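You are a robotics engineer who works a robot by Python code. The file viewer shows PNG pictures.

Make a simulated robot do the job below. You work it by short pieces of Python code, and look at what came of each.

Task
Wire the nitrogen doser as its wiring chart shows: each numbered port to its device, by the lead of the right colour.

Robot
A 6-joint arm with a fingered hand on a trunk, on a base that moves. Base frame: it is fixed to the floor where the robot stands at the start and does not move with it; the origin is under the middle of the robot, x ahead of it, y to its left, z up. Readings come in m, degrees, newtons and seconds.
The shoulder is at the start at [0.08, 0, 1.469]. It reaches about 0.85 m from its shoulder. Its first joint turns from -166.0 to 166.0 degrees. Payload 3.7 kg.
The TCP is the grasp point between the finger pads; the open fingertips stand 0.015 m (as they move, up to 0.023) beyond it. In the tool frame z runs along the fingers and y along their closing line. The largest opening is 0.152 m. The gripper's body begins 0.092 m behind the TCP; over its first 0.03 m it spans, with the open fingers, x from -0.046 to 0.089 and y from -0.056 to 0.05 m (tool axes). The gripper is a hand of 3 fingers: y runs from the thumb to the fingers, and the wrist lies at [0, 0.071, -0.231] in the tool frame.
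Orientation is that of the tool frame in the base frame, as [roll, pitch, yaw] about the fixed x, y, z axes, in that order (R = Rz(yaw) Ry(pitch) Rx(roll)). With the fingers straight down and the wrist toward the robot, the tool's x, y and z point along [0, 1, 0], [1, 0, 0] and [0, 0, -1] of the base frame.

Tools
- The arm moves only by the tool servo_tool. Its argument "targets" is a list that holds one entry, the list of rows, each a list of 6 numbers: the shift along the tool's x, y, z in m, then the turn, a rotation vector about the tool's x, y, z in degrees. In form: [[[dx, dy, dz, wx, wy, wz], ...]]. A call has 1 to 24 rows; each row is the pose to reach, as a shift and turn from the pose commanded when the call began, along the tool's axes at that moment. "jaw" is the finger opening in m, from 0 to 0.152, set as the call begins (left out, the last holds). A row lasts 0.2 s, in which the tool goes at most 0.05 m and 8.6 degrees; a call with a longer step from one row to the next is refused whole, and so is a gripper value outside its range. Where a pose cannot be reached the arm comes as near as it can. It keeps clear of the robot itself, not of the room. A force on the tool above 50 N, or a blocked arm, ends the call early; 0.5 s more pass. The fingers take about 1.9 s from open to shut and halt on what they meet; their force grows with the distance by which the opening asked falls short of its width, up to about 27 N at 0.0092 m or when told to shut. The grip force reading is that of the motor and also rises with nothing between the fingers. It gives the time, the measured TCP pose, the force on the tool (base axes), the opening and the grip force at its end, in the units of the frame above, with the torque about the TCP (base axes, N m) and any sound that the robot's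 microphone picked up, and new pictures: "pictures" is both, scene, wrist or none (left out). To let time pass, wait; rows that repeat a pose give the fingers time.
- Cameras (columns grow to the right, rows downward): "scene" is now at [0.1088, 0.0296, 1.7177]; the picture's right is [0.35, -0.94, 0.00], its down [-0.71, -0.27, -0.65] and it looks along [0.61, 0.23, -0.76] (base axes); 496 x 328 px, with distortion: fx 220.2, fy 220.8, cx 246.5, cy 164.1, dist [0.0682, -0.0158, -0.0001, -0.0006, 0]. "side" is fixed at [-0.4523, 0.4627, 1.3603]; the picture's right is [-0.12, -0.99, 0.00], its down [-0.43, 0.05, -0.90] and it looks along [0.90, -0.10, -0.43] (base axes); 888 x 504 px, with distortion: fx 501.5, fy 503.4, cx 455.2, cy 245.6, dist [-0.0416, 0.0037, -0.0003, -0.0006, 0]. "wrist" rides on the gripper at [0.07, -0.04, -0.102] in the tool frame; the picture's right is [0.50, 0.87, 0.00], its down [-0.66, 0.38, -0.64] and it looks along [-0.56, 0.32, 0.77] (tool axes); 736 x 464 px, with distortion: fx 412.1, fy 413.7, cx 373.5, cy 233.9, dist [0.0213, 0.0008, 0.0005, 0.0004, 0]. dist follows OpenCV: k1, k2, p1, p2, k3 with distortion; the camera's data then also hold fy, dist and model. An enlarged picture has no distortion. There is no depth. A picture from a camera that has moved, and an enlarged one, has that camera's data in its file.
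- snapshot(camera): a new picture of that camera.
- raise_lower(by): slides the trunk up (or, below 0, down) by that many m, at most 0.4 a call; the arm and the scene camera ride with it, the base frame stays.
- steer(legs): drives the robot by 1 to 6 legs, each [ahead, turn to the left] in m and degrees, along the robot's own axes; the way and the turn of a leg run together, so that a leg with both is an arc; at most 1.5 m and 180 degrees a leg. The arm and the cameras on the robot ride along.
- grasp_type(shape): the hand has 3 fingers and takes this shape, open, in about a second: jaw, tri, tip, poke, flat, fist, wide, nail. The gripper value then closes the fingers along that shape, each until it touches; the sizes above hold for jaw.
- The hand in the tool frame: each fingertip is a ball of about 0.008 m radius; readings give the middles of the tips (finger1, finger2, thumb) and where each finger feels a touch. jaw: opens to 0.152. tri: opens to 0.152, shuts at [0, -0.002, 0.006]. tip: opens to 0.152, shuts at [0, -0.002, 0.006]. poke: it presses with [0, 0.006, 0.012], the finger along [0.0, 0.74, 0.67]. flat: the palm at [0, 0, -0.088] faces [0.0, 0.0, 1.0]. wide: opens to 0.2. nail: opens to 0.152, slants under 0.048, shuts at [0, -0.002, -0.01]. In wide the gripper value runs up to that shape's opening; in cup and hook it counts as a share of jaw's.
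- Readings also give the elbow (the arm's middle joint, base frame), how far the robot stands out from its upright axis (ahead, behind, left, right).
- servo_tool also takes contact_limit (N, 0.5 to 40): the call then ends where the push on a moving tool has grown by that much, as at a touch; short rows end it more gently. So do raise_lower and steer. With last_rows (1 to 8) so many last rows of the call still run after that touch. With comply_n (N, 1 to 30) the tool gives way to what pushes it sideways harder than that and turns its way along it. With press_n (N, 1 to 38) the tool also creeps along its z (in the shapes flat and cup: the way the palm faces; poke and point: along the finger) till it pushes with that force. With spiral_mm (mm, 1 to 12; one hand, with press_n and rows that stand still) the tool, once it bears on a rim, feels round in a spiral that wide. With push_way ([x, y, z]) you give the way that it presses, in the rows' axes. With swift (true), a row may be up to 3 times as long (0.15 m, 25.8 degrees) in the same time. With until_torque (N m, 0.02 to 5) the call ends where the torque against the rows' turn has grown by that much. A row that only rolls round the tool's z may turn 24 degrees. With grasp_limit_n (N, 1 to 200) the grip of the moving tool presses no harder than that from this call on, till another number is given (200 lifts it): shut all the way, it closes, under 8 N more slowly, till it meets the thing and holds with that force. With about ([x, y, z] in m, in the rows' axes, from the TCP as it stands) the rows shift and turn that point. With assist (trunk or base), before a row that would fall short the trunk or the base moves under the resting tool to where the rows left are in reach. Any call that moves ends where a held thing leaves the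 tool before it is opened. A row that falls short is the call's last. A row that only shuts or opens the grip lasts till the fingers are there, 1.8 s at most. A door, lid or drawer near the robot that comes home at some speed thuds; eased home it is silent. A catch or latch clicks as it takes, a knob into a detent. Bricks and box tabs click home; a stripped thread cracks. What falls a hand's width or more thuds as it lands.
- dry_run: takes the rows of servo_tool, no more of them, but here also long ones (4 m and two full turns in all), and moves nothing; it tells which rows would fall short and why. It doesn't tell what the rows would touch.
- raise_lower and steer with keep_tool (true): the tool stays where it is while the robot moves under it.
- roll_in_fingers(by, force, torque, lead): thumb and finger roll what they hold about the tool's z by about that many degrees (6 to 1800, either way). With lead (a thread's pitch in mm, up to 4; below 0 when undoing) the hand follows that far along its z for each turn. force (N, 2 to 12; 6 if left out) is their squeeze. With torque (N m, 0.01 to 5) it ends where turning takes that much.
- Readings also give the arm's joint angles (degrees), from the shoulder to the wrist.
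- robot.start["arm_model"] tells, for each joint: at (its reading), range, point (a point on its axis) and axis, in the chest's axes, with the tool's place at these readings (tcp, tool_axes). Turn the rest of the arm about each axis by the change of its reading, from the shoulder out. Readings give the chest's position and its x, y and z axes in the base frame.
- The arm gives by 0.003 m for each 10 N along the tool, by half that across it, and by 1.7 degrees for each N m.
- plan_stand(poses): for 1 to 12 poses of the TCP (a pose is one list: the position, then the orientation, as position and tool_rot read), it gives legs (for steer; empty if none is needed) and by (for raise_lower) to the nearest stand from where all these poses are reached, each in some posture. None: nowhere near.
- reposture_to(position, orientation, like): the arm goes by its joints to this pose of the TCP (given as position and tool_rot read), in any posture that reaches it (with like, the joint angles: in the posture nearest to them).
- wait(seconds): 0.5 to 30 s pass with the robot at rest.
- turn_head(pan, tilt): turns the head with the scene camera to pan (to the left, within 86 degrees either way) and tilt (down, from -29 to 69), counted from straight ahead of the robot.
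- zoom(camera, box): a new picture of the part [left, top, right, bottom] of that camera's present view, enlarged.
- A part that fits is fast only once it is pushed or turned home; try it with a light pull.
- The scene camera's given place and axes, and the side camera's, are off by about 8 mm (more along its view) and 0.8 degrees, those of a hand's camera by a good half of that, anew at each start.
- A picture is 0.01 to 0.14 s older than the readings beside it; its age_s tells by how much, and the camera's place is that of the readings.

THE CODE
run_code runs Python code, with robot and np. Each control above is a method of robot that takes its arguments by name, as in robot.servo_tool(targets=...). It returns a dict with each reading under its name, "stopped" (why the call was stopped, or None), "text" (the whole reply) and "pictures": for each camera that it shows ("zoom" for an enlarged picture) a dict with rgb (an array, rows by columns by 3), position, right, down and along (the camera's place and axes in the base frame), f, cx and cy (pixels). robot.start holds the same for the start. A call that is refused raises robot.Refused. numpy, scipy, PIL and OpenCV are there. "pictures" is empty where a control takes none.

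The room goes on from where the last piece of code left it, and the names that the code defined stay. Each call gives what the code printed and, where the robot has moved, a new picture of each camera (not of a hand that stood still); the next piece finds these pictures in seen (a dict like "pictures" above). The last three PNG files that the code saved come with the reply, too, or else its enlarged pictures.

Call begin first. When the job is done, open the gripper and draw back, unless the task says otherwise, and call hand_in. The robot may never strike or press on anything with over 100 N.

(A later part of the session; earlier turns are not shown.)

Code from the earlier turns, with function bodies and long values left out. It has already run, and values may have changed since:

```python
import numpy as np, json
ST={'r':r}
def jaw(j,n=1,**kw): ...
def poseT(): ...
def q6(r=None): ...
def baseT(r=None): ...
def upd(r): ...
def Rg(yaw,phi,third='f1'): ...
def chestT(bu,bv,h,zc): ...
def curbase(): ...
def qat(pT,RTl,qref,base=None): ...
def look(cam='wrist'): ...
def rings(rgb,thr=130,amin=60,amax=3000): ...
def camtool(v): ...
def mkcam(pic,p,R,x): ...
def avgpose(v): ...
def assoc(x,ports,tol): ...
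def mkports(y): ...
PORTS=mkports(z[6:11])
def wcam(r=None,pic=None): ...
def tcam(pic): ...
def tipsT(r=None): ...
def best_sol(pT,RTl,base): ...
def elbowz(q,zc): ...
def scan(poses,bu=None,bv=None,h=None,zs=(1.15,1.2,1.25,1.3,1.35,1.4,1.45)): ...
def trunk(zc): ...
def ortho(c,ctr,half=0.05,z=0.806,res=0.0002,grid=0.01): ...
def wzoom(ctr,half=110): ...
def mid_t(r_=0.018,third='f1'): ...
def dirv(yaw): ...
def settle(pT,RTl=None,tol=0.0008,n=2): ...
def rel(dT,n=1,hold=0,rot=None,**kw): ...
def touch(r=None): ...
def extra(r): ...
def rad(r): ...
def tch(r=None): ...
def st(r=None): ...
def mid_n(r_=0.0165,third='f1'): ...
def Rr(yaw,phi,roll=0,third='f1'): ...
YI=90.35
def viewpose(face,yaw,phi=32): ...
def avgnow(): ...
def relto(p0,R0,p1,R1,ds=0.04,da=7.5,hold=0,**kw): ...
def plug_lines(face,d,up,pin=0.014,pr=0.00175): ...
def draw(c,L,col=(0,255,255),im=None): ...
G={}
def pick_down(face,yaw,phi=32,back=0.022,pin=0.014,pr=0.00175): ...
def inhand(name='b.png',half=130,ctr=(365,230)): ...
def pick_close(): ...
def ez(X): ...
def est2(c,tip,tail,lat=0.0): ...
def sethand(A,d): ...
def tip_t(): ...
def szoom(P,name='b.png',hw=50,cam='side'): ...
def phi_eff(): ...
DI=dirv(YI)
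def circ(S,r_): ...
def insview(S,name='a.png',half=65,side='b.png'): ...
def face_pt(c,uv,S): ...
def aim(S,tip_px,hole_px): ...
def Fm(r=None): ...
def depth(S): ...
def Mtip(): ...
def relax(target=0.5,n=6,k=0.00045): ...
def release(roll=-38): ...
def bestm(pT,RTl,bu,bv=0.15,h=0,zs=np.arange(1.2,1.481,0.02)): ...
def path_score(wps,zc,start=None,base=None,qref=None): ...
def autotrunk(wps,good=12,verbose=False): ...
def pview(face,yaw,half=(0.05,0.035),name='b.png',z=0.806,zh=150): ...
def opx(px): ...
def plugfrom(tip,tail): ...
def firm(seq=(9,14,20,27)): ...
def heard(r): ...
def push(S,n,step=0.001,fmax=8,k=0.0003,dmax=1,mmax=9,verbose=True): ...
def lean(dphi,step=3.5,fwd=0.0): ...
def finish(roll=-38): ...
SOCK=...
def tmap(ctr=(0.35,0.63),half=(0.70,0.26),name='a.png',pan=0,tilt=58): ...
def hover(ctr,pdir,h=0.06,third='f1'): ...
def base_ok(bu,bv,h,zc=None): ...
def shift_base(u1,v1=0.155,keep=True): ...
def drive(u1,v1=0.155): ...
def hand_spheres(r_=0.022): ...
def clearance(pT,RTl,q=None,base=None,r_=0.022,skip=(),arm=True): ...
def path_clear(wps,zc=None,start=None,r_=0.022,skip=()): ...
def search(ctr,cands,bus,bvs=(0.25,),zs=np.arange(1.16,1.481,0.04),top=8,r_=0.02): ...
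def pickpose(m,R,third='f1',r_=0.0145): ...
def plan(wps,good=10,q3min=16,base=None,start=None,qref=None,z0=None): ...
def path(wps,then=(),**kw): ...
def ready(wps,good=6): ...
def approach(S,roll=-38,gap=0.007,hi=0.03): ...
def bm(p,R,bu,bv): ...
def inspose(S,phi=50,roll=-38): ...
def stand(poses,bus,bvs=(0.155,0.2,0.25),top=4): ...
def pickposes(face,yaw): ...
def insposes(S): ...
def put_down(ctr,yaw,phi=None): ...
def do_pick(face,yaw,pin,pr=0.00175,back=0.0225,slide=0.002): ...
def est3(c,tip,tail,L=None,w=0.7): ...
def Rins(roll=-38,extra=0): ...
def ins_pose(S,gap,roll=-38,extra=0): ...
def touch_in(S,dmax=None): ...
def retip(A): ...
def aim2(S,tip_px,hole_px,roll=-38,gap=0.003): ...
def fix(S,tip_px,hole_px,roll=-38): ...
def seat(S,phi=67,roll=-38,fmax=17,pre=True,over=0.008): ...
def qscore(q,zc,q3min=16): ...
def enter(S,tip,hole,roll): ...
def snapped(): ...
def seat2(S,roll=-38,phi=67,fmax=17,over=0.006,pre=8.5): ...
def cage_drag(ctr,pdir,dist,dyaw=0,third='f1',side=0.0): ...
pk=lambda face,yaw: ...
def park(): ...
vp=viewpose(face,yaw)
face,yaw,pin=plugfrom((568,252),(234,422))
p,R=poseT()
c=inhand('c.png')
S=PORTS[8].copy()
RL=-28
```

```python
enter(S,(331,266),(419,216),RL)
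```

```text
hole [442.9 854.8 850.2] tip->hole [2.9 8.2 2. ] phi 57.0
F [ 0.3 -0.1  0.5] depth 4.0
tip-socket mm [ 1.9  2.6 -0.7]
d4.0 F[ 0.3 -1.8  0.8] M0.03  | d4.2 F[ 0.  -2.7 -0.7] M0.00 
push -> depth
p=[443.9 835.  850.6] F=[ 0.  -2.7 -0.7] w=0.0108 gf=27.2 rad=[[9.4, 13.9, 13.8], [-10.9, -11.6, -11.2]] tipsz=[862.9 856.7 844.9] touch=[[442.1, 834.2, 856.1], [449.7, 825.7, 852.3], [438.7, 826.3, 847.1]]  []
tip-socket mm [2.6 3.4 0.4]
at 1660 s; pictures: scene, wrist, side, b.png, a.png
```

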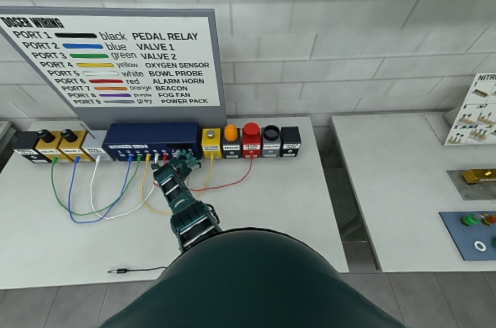

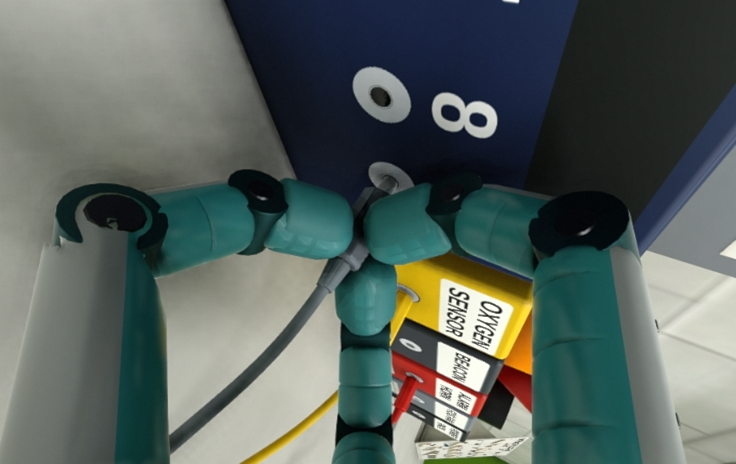

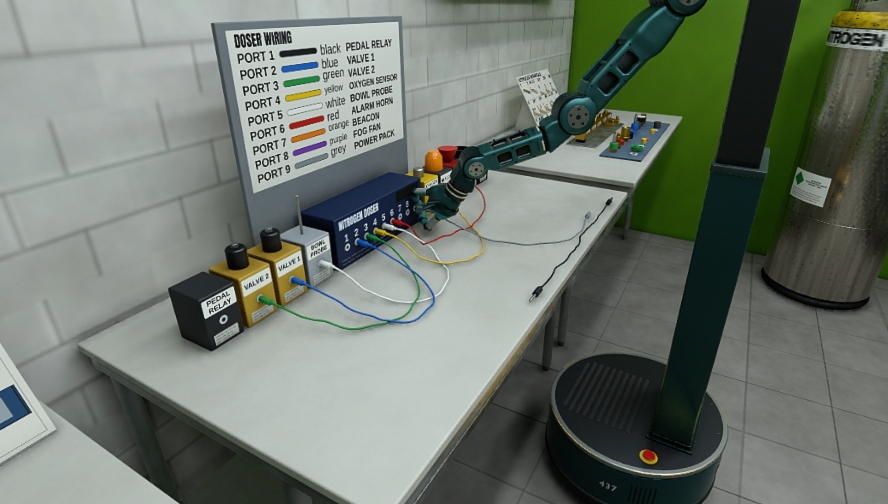

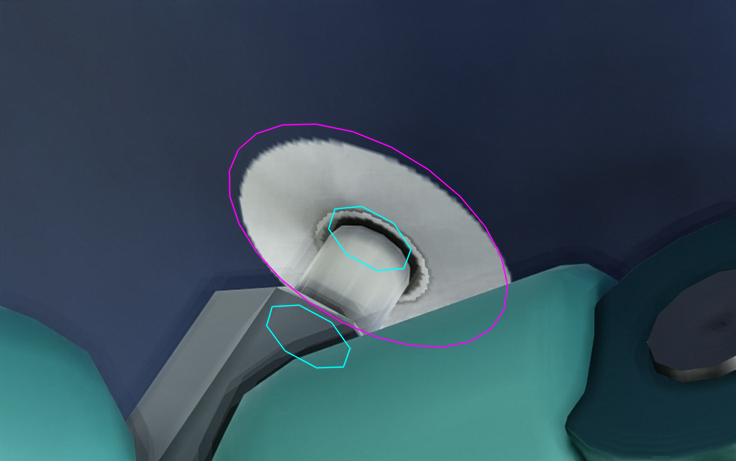

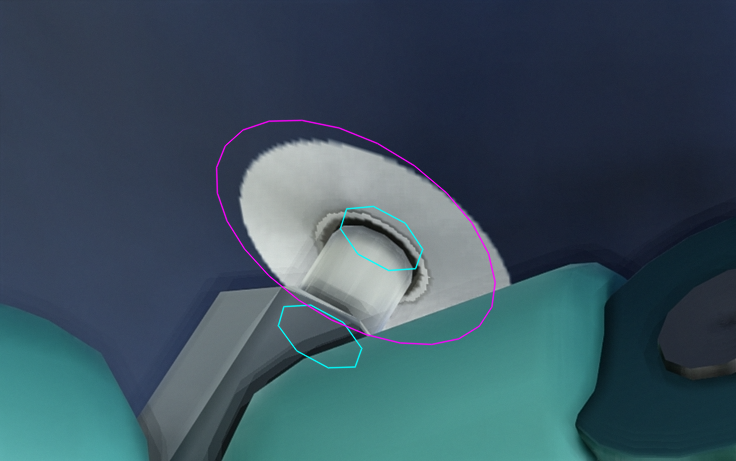

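```python
def home(S,roll,phi=67,gain=0.0013):
    d0=depth(S); res=push(S,10,fmax=8.5,mmax=0.15,k=0.00015,dmax=G['pin']+0.002)
    if not snapped() and depth(S)-d0<gain and res!='moment':
        print('no gain'); insview(S,side=None,half=62); return False
    if snapped(): print('SNAP'); finish(roll); return True
    return seat2(S,roll,phi=phi,pre=8)
home(S,RL,phi=68)
```

```text
d4.6 F[ 0.4 -3.8  0.5] M0.07  | d5.2 F[ 0.2 -5.   0.2] M0.04  | d5.5 F[-0.4 -5.6  0.3] M0.03  | d5.6 F[-0.1 -5.9 -0.4] M0.05  | d6.6 F[-0.4 -7.2  0.4] M0.02  | d7.2 F[ 0.4 -8.6  0.7] M0.04 
push -> force
d8.7 F[-0.4 -8.5  0.6] M0.03 
push -> force
lean F[ 0.5 -7.6  0.1]  phi 59.5
lean F[ 0.5 -7.8 -1.1]  phi 62.0
lean F[ 0.6 -7.7 -1.5]  phi 64.5
lean F[ 1.5 -6.2 -1.8]  phi 67.0
lean F[ 1.6 -5.4 -1.9]  phi 68.0
d8.6 F[ 1.3 -6.6 -1.7] M0.01 
push -> force
d8.7 F[ 1.6 -9.5 -1.2] M0.03  | d10.2 F[ 0.8 -7.9 -0.7] M0.03  | d10.3 F[ 0.6 -8.3 -0.1] M0.01  | d10.9 F[ 0.3 -9.1 -0.3] M0.03 heard: snap
push -> heard
SNAP
relaxed F [-0.2 -2.1 -1. ] M [ 0.01 -0.    0.02] d 10.6
p=[443.  842.7 851.5] F=[-0.1 -1.2 -0.2] w=0.0188 gf=0.1 rad=[[16.8, 17.1, 16.7], [-9.8, -9.4, -10.9]] tipsz=[867.9 855.2 841.3] touch=None  []
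p=[443.1 834.3 849.9] F=[-0.1 -0.1  1.1] w=0.019 gf=0.0 rad=[[17.9, 17.1, 16.7], [-10.4, -9.4, -10.9]] tipsz=[868.  853.6 839.8] touch=None  []
p=[436.9 821.8 861.5] F=[0.  0.1 0.6] w=0.0253 gf=0.0 rad=[[20.3, 21.4, 19.5], [-9.8, -10.1, -9.5]] tipsz=[881.1 866.2 848.4] touch=None  []
p=[428.9 812.9 898.3] F=[-0.1 -0.2  0.2] w=0.0253 gf=0.1 rad=[[20.3, 21.4, 19.5], [-9.8, -10.1, -9.5]] tipsz=[917.9 903.  885.2] touch=None  []
at 1699 s; pictures: scene, wrist, side, a.png
```

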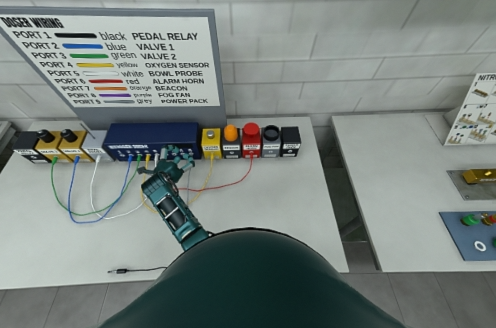

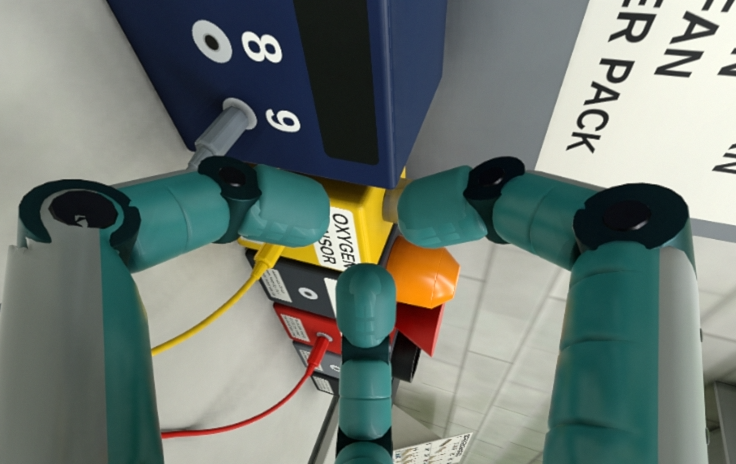

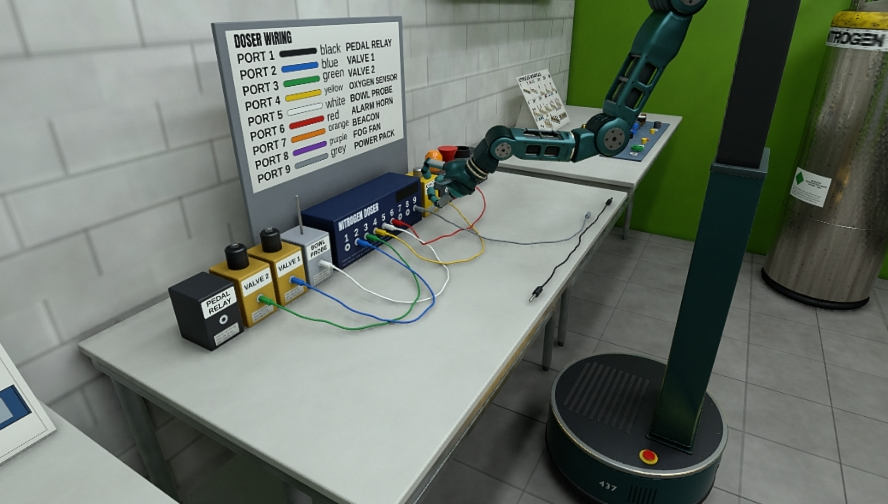

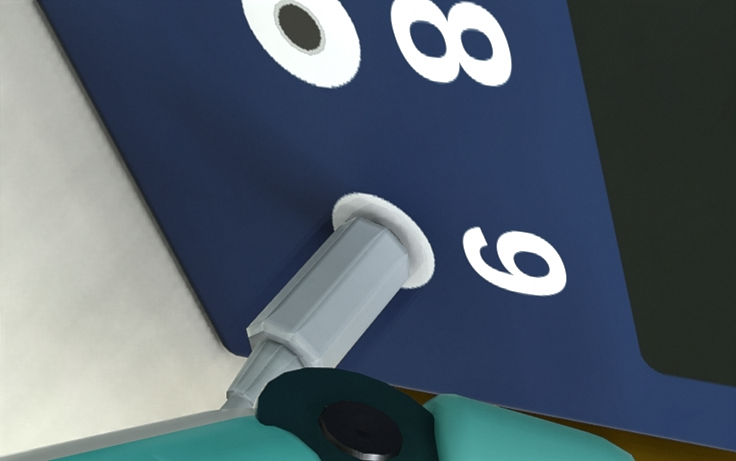

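```python
face=np.array([0.235,0.414,0]); yaw=180; vp=viewpose(face,yaw)
path([([0.42,0.73,0.99],Rr(YI,55,-15)),([0.33,0.58,0.98],Rg(140,35)),(vp[0]+[0,0,0.04],vp[1]),vp])
jaw(0.028,grasp_limit_n=5); pview(face,yaw,half=(0.055,0.04),zh=170); print(q6(),curbase()[0])
```

```text
[-67.5  13.3  72.9  34.2 -92.9  25.7] [0.6673 0.2043 1.4564]
at 1707 s; pictures: scene, wrist, side, b.png
```

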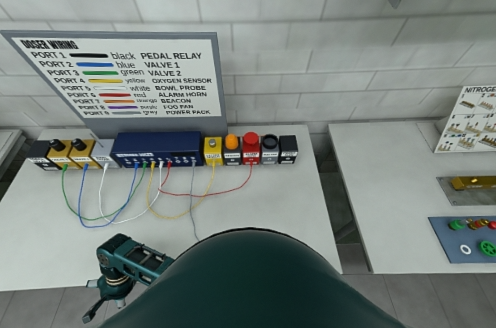

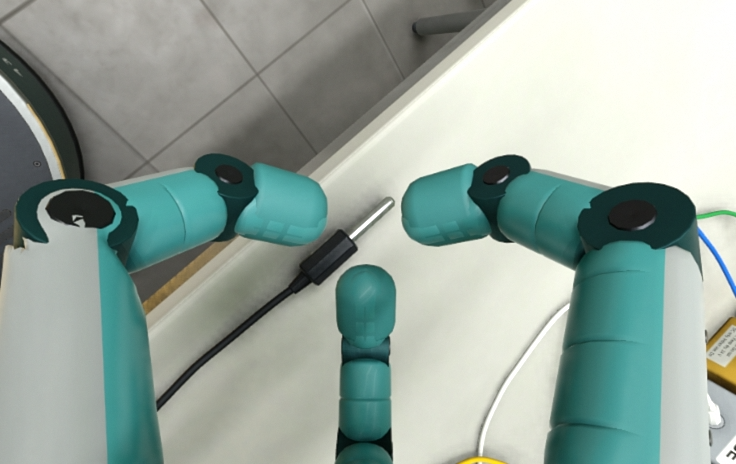

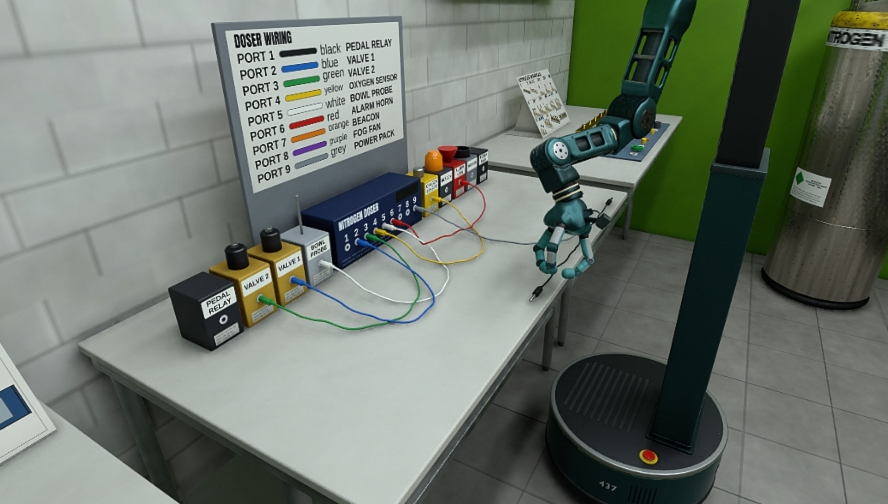

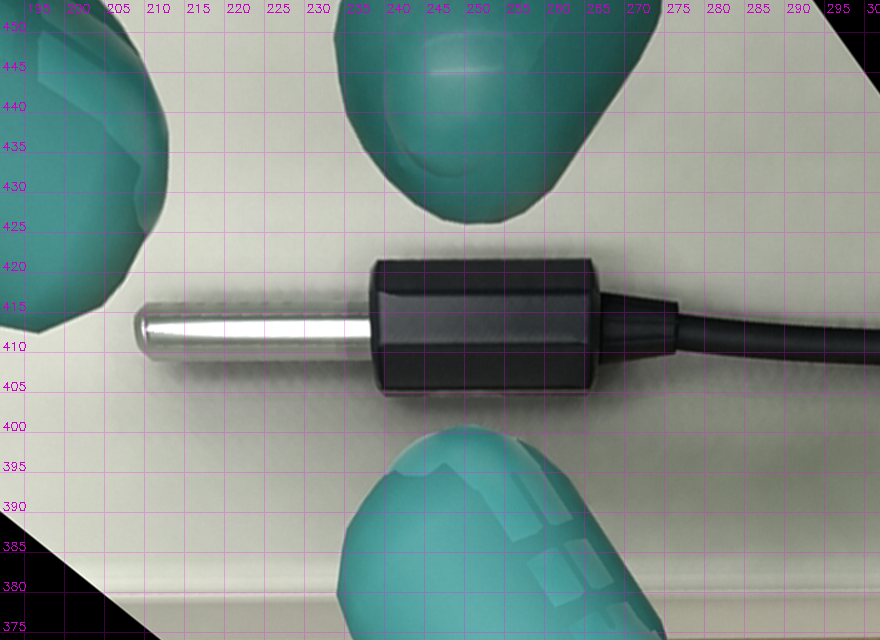

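```python
face,yaw,pin=plugfrom((134,332),(679,328))
def do_pick(face,yaw,pin,pr=0.00175,back=0.0225,slide=0.002,lift=0.0):
    bu,bv,_=baseT(); away=np.array([face[0]-bu,face[1]-bv-0.08,0]); away/=np.linalg.norm(away)
    face=np.array([face[0],face[1],0])-slide*away
    R=Rg(yaw,32); m=np.array([face[0],face[1],0.824])-back*dirv(yaw); tcp=m-R@mid_n(0.0145)
    path([(tcp+[0,0,0.022],R)])
    ready([(tcp+[0,0,0.015+lift],R),(tcp-[0,0,0.02],R)]); look()
    pick_down(face,yaw,pin=pin,pr=pr,back=back)
    if tipsT()[1:,2].max()>0.8125: raise RuntimeError('fingers are not down on the table')
    pick_close()
    t=ST['r'].get('touch')
    if not t or t[1] is None or t[2] is None: raise RuntimeError('no hold')
    if lift: rel([0,0,lift],n=3,hold=1)
    firm()
do_pick(face+[0,-0.0005,0],yaw,0.030,pr=0.0032,back=0.0215,slide=0.001,lift=0.018)
c=inhand('c.png',half=150,ctr=(375,215))
```

```text
face [0.2389 0.4127 0.    ] yaw -179.57948806787164 pin 0.030126834837676107
p=[250.  413.5 806.3] F=[ 0.3 -0.2  3.5] w=0.028 gf=0.1 rad=[[21.7, 22.0, 22.3], [-9.4, -9.8, -10.7]] tipsz=[825.8 808.8 809.5] touch=[None, [276.7, 452.1, 799.1], [265.7, 393.5, 799.5]]  []
planned face [0.2398 0.4119] centred face [0.2413 0.4129] tips z [0.8258 0.8088 0.8095]
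p=[248.2 412.3 805.8] F=[0.8 1.7 5.8] w=0.0171 gf=5.0 rad=[[15.0, 15.1, 15.7], [-10.7, -11.9, -11.2]] tipsz=[822.8 811.9 811. ] touch=[[242.3, 413.6, 814.9], [272.5, 444.8, 799.4], [260.6, 405.1, 808.0]]  []
p=[250.7 410.6 819. ] F=[-0.8  0.3  0.1] w=0.0166 gf=3.4 rad=[[15.4, 15.1, 15.7], [-10.9, -11.9, -11.2]] tipsz=[836.4 825.  824.3] touch=[[244.7, 411.2, 827.1], [261.1, 416.7, 818.0], [263.7, 402.5, 821.2]]  []
p=[249.7 412.1 839.2] F=[-0.2  0.  -0.3] w=0.0132 gf=19.1 rad=[[11.4, 15.8, 15.2], [-11.0, -11.2, -9.8]] tipsz=[854.5 844.7 843.4] touch=[[247.2, 410.7, 846.7], [259.1, 417.5, 837.7], [259.7, 406.5, 837.4]]  []
at 1723 s; pictures: scene, wrist, side, a.png, b.png, c.png
```

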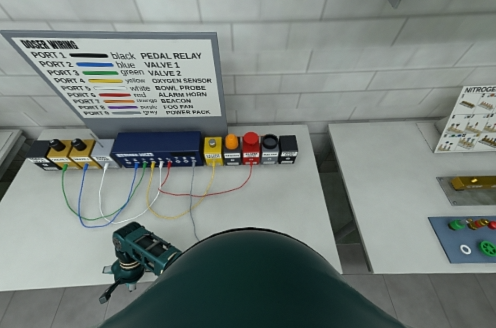

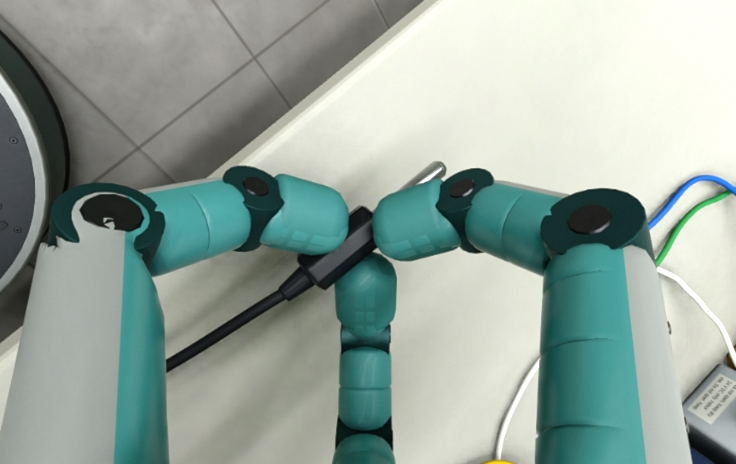

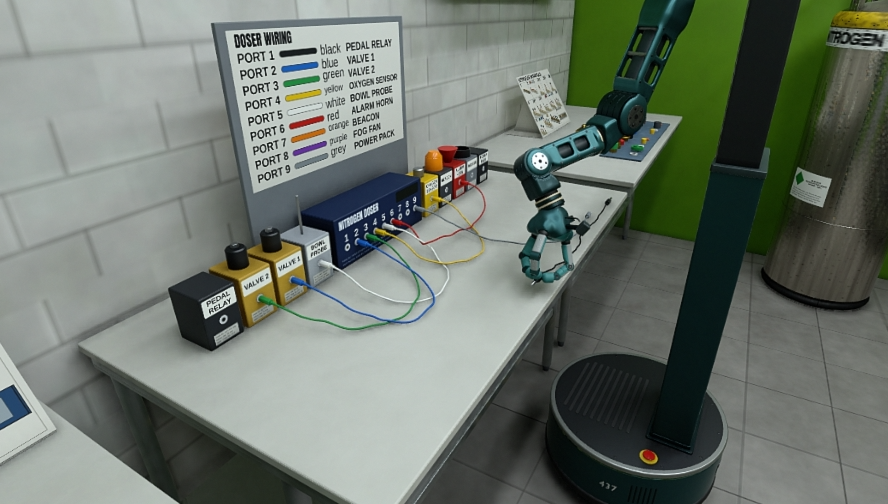

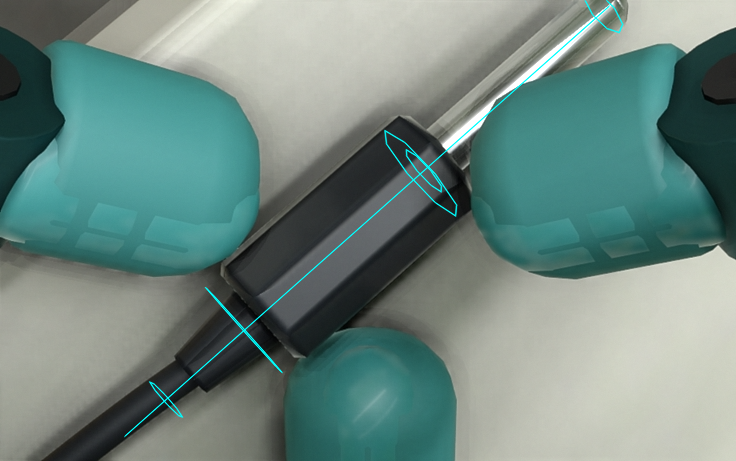

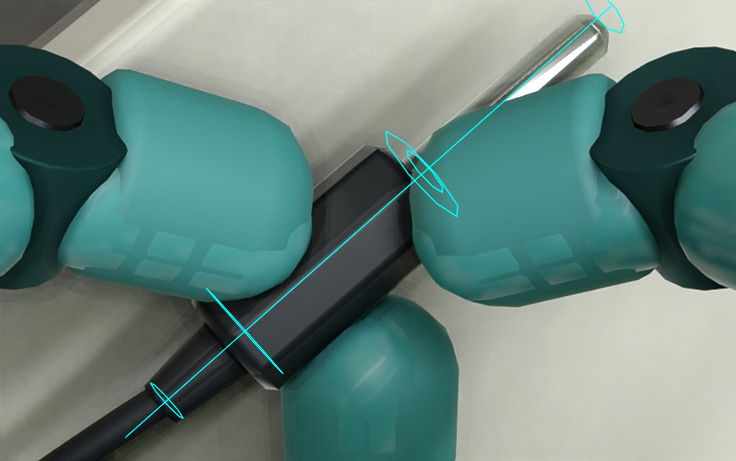

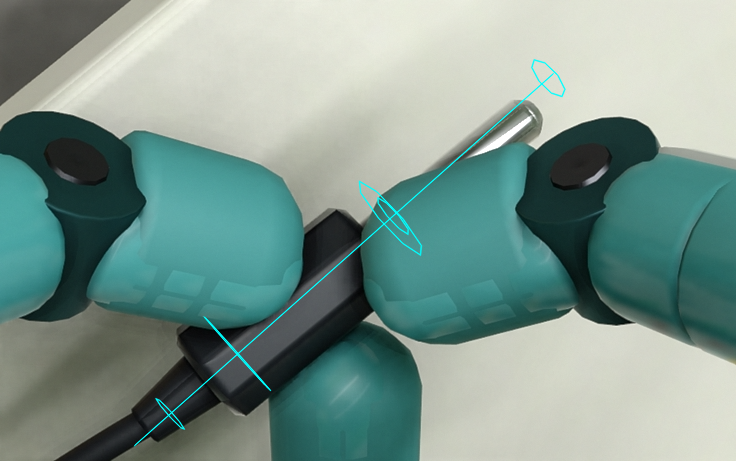

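```python
G['back']=0.0155; est3(c,(537,106),(146,425))
p,R=poseT(); path([(p+[-0.01,0.04,0.03],Rg(175,32)),([0.22,0.58,0.92],Rg(140,35)),([0.24,0.66,0.94],Rg(110,40))],ds=0.02,da=5)
def base_ok(bu,bv,h,zc=None):
    zc=curbase()[0][2] if zc is None else zc
    p,R=poseT(); q=qat(p,R,q6(),chestT(bu,bv,h,zc))
    return -99 if q is None else qscore(q,zc)
shift_base(0.24,0.24); st()
```

```text
len0 66.8 skew 3.0 tip [30.5  1.9 18. ] tail [-27.6  -0.6 -16.5] phi 30.7
base path margin -0.6 best 1.46 0.6
Traceback (most recent call last):
  File "code173", line 7, in <module>
    shift_base(0.24,0.24); st()
    ~~~~~~~~~~^^^^^^^^^^^
  File "code83", line 13, in shift_base
    if sc[i]<4: raise RuntimeError('arm cannot keep the tool')
                ^^^^^^^^^^^^^^^^^^^^^^^^^^^^^^^^^^^^^^^^^^^^^^
RuntimeError: arm cannot keep the tool
at 1729 s; pictures: scene, wrist, side
```

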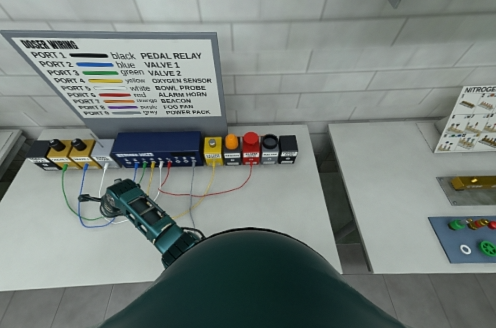

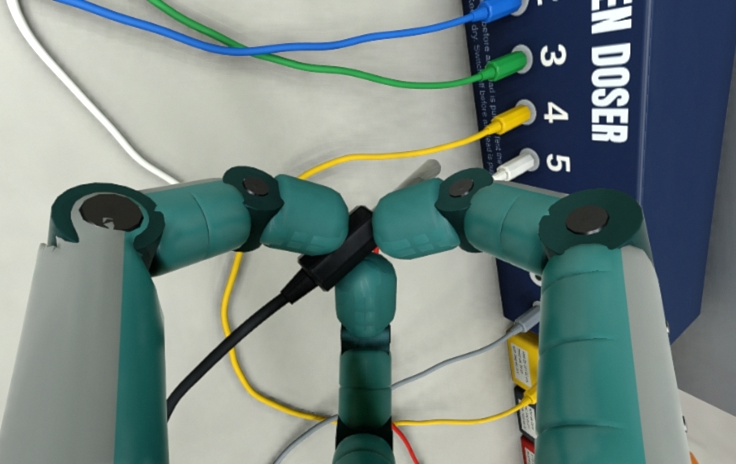

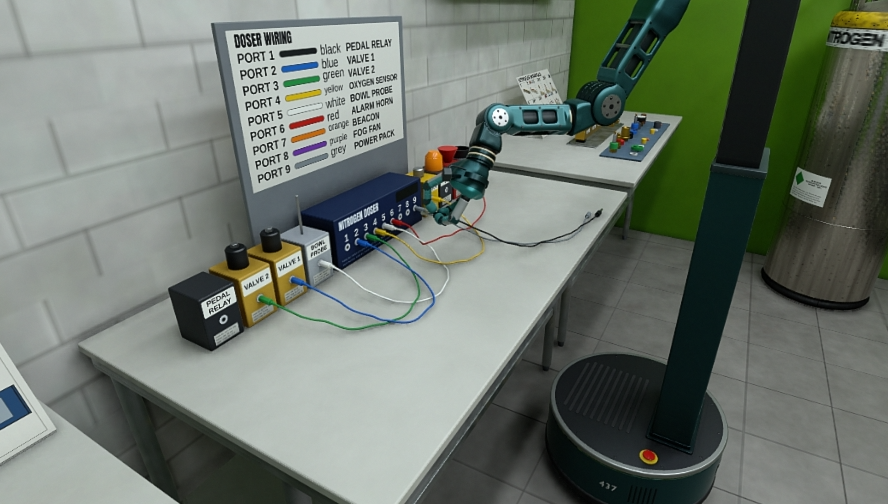

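```python
def hold_pose(u1,v1,cands):
    u,v,h=baseT(); du,dv=u1-u,v1-v; a=-np.degrees(np.arctan2(du,dv))
    if abs(a)>100: a-=180*np.sign(a)
    pts=[(u,v,h+(a-h)*s) for s in np.linspace(0,1,4)]+[(u+du*s,v+dv*s,a) for s in np.linspace(0,1,4)]+[(u1,v1,a*s) for s in np.linspace(0,1,4)]
    out=[]
    for name,(p,R) in cands:
        for z in np.arange(1.18,1.47,0.04):
            m=99; q=q6()
            for b in pts:
                q=qat(p,R,q,chestT(*b,z))
                if q is None: m=-99; break
                m=min(m,qscore(q,z))
            out.append((m,name,z,p,R))
    out.sort(key=lambda x:-x[0])
    for o in out[:3]: print(round(o[0],1),o[1],round(o[2],2),o[3])
    return out[0]
cands=[((y,f,ro),(np.array([u_,v_,0.92]),Rr(y,f,ro))) for u_ in (0.25,0.32) for v_ in (0.68,0.73) for y in (70,90,110) for f in (35,50) for ro in (0,-25)]
o=hold_pose(0.24,0.24,cands)
path([(o[3],o[4])],ds=0.02,da=5); shift_base(0.24,0.24); st()
```

```text
22.9 (70, 35, 0) 1.42 [0.25 0.73 0.92]
22.2 (70, 50, 0) 1.38 [0.25 0.73 0.92]
22.2 (90, 50, -25) 1.38 [0.25 0.73 0.92]
base path margin 15.4 best 1.42 22.7
t=1767.6 T=[0.2379 0.7281 0.9204] F=[ 0.   0.3 -0.4] w=0.0131 gf=19.1 J=[5.9, 1.0, 0.0, 103.2, 29.8, -84.6, 65.9] [0.235 0.229 1.   ]
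p=[237.9 728.1 920.4] F=[ 0.   0.3 -0.4] w=0.0131 gf=19.1 rad=[[12.5, 14.6, 15.2], [-11.2, -10.8, -9.8]] tipsz=[936.7 925.2 923.9] touch=[[238.0, 730.9, 928.0], [241.2, 716.8, 918.2], [228.7, 720.2, 919.4]]  []
at 1768 s; pictures: scene, wrist, side
```

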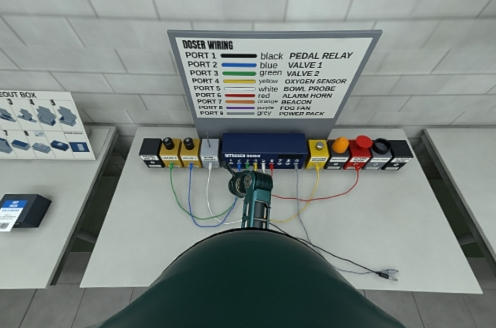

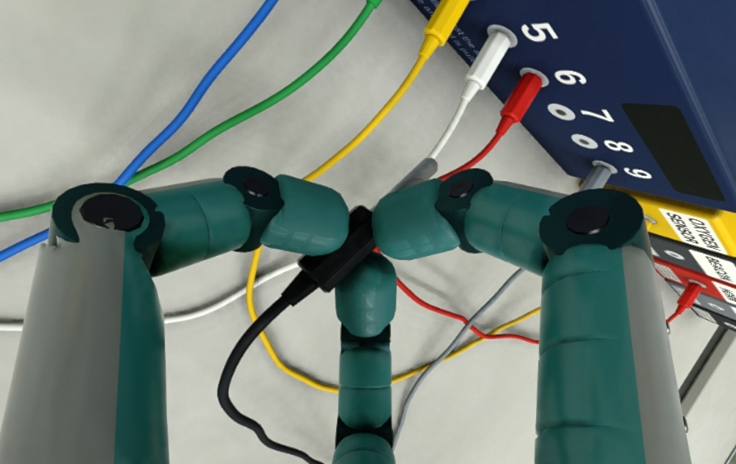

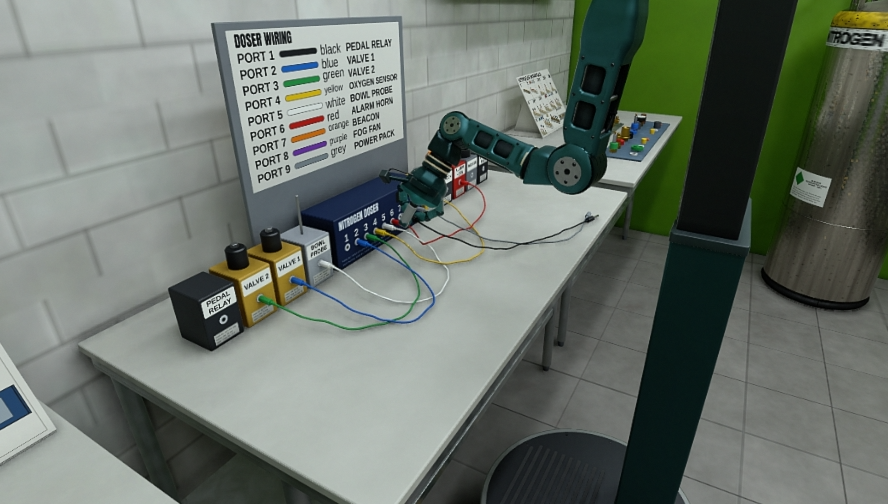

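```python
w=[([0.10,0.62,0.92],Rg(120,35)),([-0.03,0.50,0.89],Rg(150,33)),([-0.18,0.50,0.87],Rg(168,32))]
print(plan(w)[0]); path(w,ds=0.012,da=4); st()
put_down([-0.20,0.51],168)
face=np.array([-0.20,0.51,0])+0.014*dirv(168); yaw=168
path([viewpose(face,yaw)]); jaw(0.028,grasp_limit_n=5); pview(face,yaw,half=(0.055,0.04),zh=170)
```

```text
10.019800003177949
p=[-180.5  501.2  868. ] F=[-0.1 -0.3  0. ] w=0.0128 gf=18.9 rad=[[12.5, 14.6, 15.2], [-11.2, -10.8, -9.8]] tipsz=[884.1 873.3 872.1] touch=[[-184.2, 501.4, 874.9], [-170.0, 506.6, 866.7], [-170.9, 493.4, 867.6]]  []
p=[-207.8  510.4  807.9] F=[-0.3  0.4  0.1] w=0.0126 gf=19.0 rad=[[12.5, 14.6, 15.2], [-11.2, -10.8, -9.8]] tipsz=[823.9 813.5 812.3] touch=[[-210.9, 510.4, 814.8], [-196.4, 515.0, 806.5], [-199.3, 502.6, 807.6]] stopped in row 11: the force on the tool changed by as much as was asked; the commanded pose now lies on the row's line, as far along as the tool got []
p=[-208.7  509.8  806.9] F=[ 0.1 -0.   0.5] w=0.0237 gf=0.2 rad=[[21.0, 19.5, 20.0], [-10.1, -10.5, -9.7]] tipsz=[826.3 811.3 809.8] touch=None  []
at 1787 s; pictures: scene, wrist, side, b.png
```

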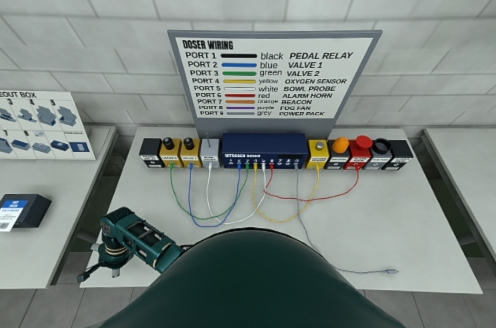

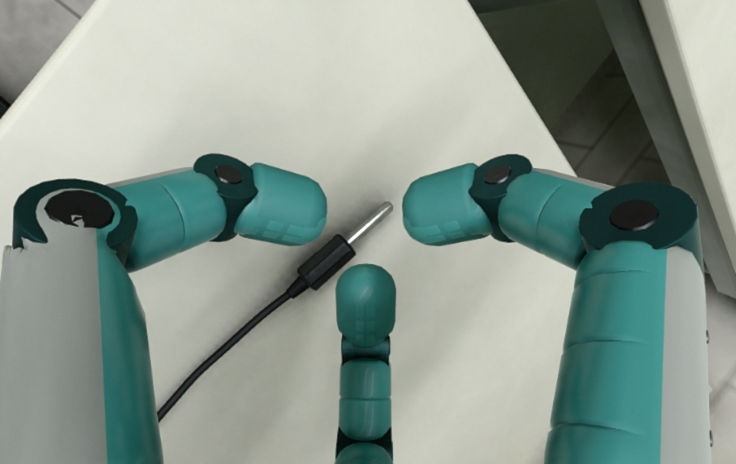

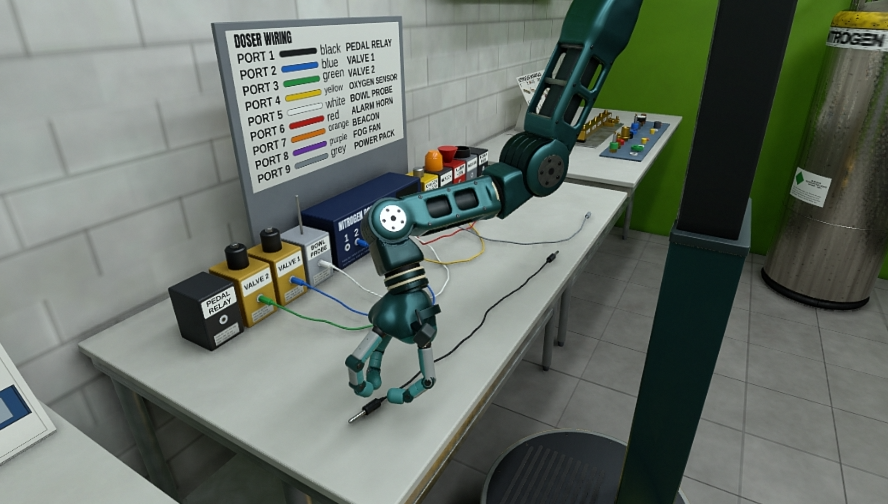

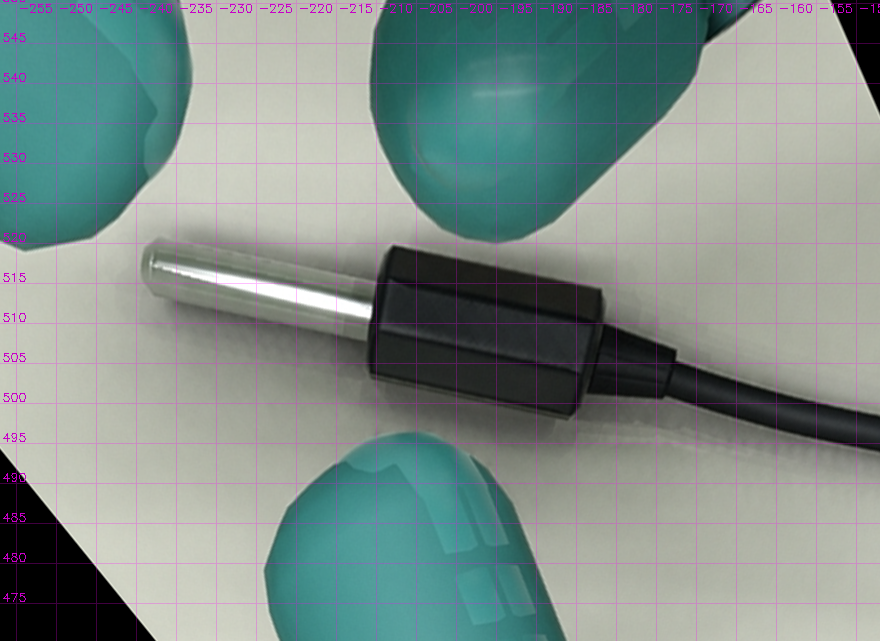

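```python
face,yaw,pin=plugfrom((141,265),(672,373))
do_pick(face+[0,-0.0005,0],yaw,0.030,pr=0.0032,back=0.0245,slide=0.001,lift=0.018)
c=inhand('c.png',half=150,ctr=(375,215))
```

```text
face [-0.2102  0.5114  0.    ] yaw 168.50343698241417 pin 0.02973396950570669
p=[-195.2  507.8  807. ] F=[-0.2 -0.3  3.4] w=0.0286 gf=0.0 rad=[[21.3, 22.1, 22.3], [-9.3, -10.7, -10.7]] tipsz=[826.2 809.9 810.1] touch=[None, [-161.3, 539.8, 800.2], [-175.3, 464.5, 800.7]]  []
planned face [-0.2093  0.5105] centred face [-0.2077  0.5097] tips z [0.8262 0.8099 0.8101]
p=[-197.6  507.7  805.7] F=[0.3 0.6 6.6] w=0.0165 gf=4.9 rad=[[14.0, 14.9, 16.0], [-12.6, -11.1, -10.1]] tipsz=[823.8 811.5 810.1] touch=[[-202.4, 507.4, 814.1], [-186.1, 511.0, 805.7], [-188.0, 498.2, 807.6]]  []
p=[-196.1  508.   820.7] F=[-0.2 -0.7  0.2] w=0.015 gf=3.2 rad=[[13.3, 16.1, 15.2], [-11.3, -10.4, -9.8]] tipsz=[837.3 825.3 825. ] touch=[None, [-184.7, 513.1, 820.2], [-186.5, 499.5, 822.4]]  []
p=[-195.8  507.2  837.7] F=[-0.2 -0.1 -0.1] w=0.0113 gf=18.9 rad=[[9.8, 15.2, 15.2], [-13.2, -10.6, -9.8]] tipsz=[854.1 842.8 841.9] touch=[[-195.1, 506.8, 844.0], [-185.0, 511.9, 836.1], [-187.4, 498.8, 835.9]]  []
at 1802 s; pictures: scene, wrist, side, a.png, b.png, c.png
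```

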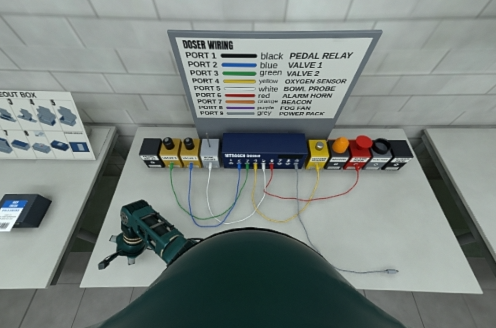

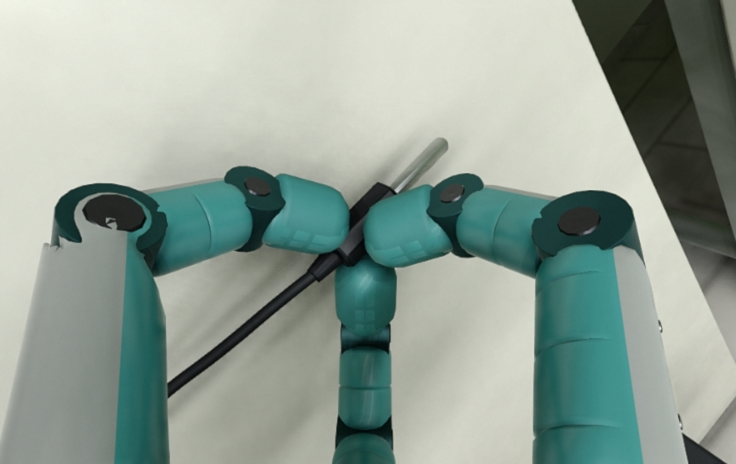

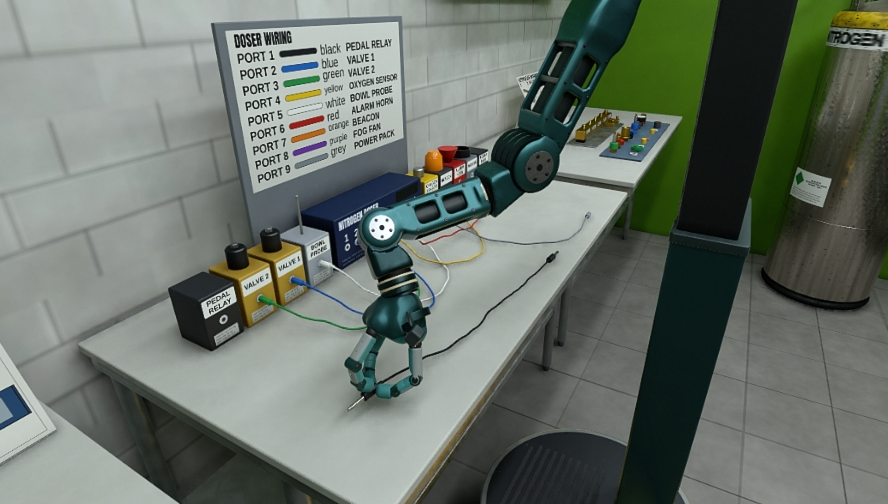

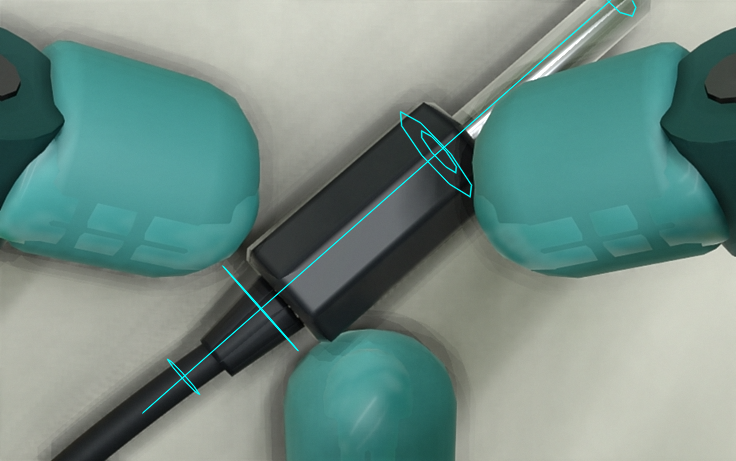

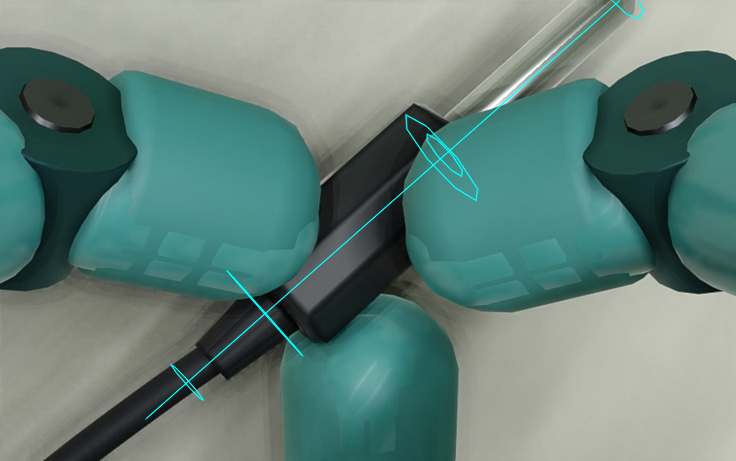

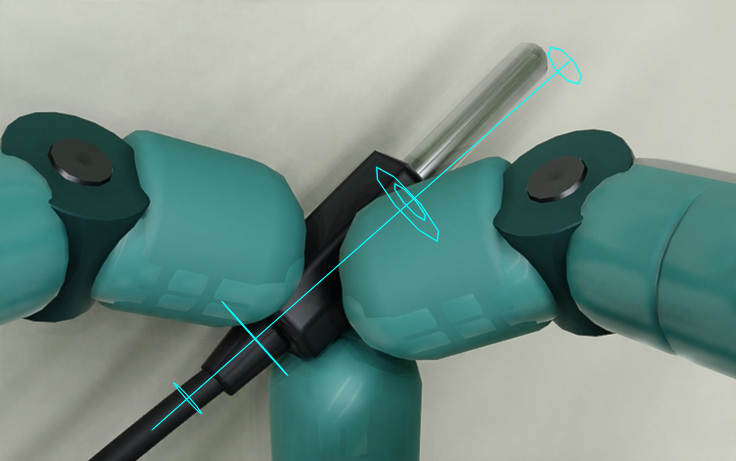

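```python
p,R=poseT(); path([(p+[0,0.03,0.04],Rg(160,36)),([-0.19,0.66,0.90],Rg(125,42)),([-0.20,0.74,0.89],Rr(YI,44,-15))],ds=0.015,da=4)
c2=inhand('c.png',half=150,ctr=(375,215))
est3(c,(541,47),(217,382))
S=SOCK['pedal'].copy(); RL=-15; approach(S,roll=RL,gap=0.008); print(q6(),curbase()[0])
```

```text
len0 66.2 skew 1.7 tip [33.2  1.1 31.3] tail [-17.1  -0.3 -13.6] phi 41.8
p=[-188.6  797.6  850. ] F=[-0.7 -0.2 -0.6] w=0.0109 gf=18.7 rad=[[8.3, 14.0, 14.4], [-11.3, -10.9, -10.2]] tipsz=[863.7 856.6 849.3] touch=[[-190.0, 795.7, 856.6], [-181.8, 787.3, 851.3], [-193.9, 786.6, 846.6]]  []
tip-socket mm [ 0.4 -9.  -0.2]
[-48.   50.1  45.5   1.5 -70.3  92.5] [0.2366 0.2295 1.2573]
at 1818 s; pictures: scene, wrist, side, c.png, a.png
```

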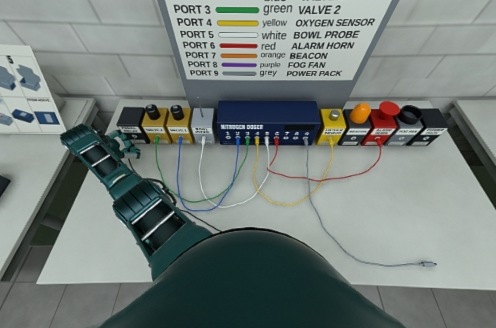

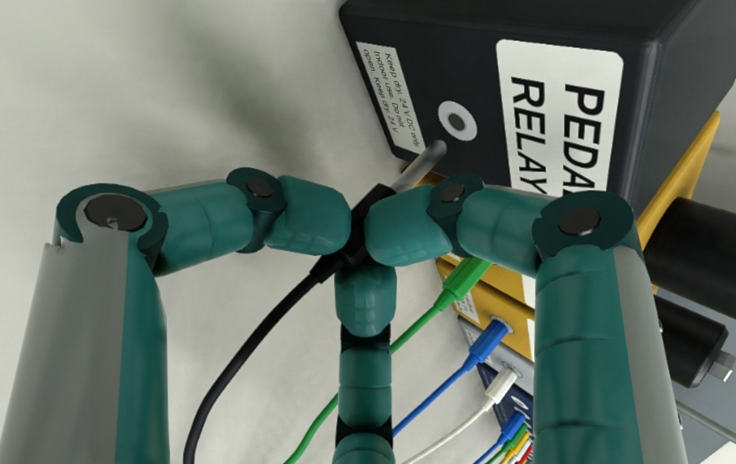

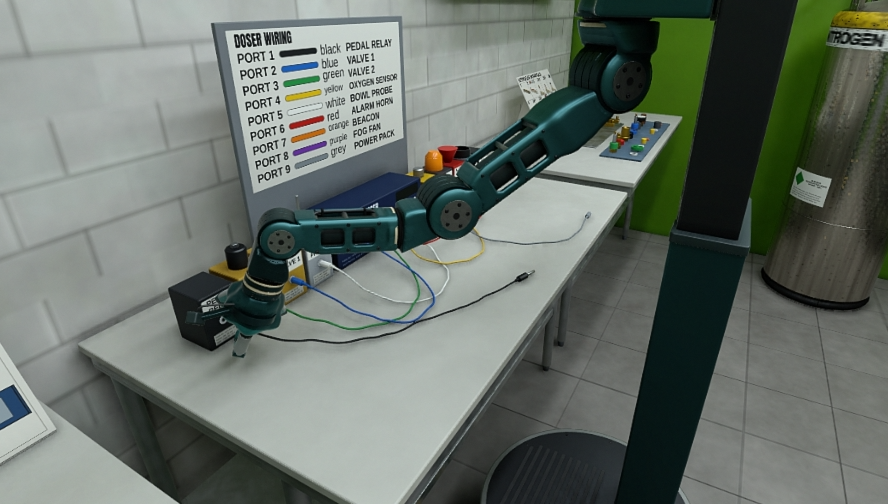

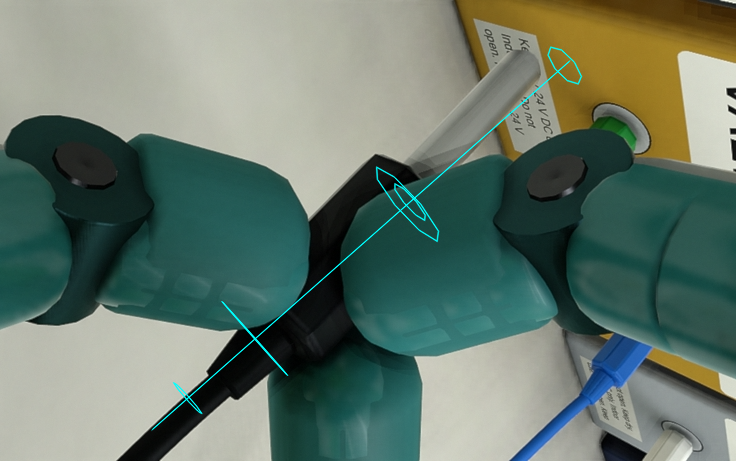

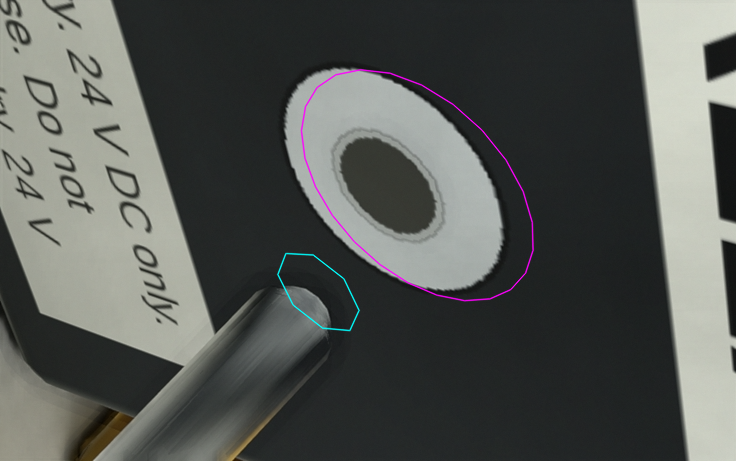

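```python
est3(c2,(534,53),(221,386))
def touch_in(S,dmax=None):
    dmax=dmax or min(0.008,G['pin']-0.005)
    adv=dmax-depth(S)
    if adv>0.0006: r=rel(adv*DI,n=int(min(24,max(2,adv/0.0005))),contact_limit=1.8)
    r=upd(robot.wait(seconds=0.5)); print('F',Fm().round(1),'depth',(depth(S)*1000).round(1))
    insview(S,side=None,half=62)
aim2(S,(313,297),(388,186),roll=RL)
```

```text
len0 65.0 skew 2.5 tip [31.9  1.7 31.6] tail [-16.2  -0.4 -14.9] phi 44.0
hole [-188.1  851.   847.1] tip->hole [-0.8  9.9 -1.3] phi 43.8
F [ 0.3 -0.8 -0.1] depth -1.0
tip-socket mm [-0.  -2.  -1.8]
at 1822 s; pictures: scene, wrist, side, a.png
```

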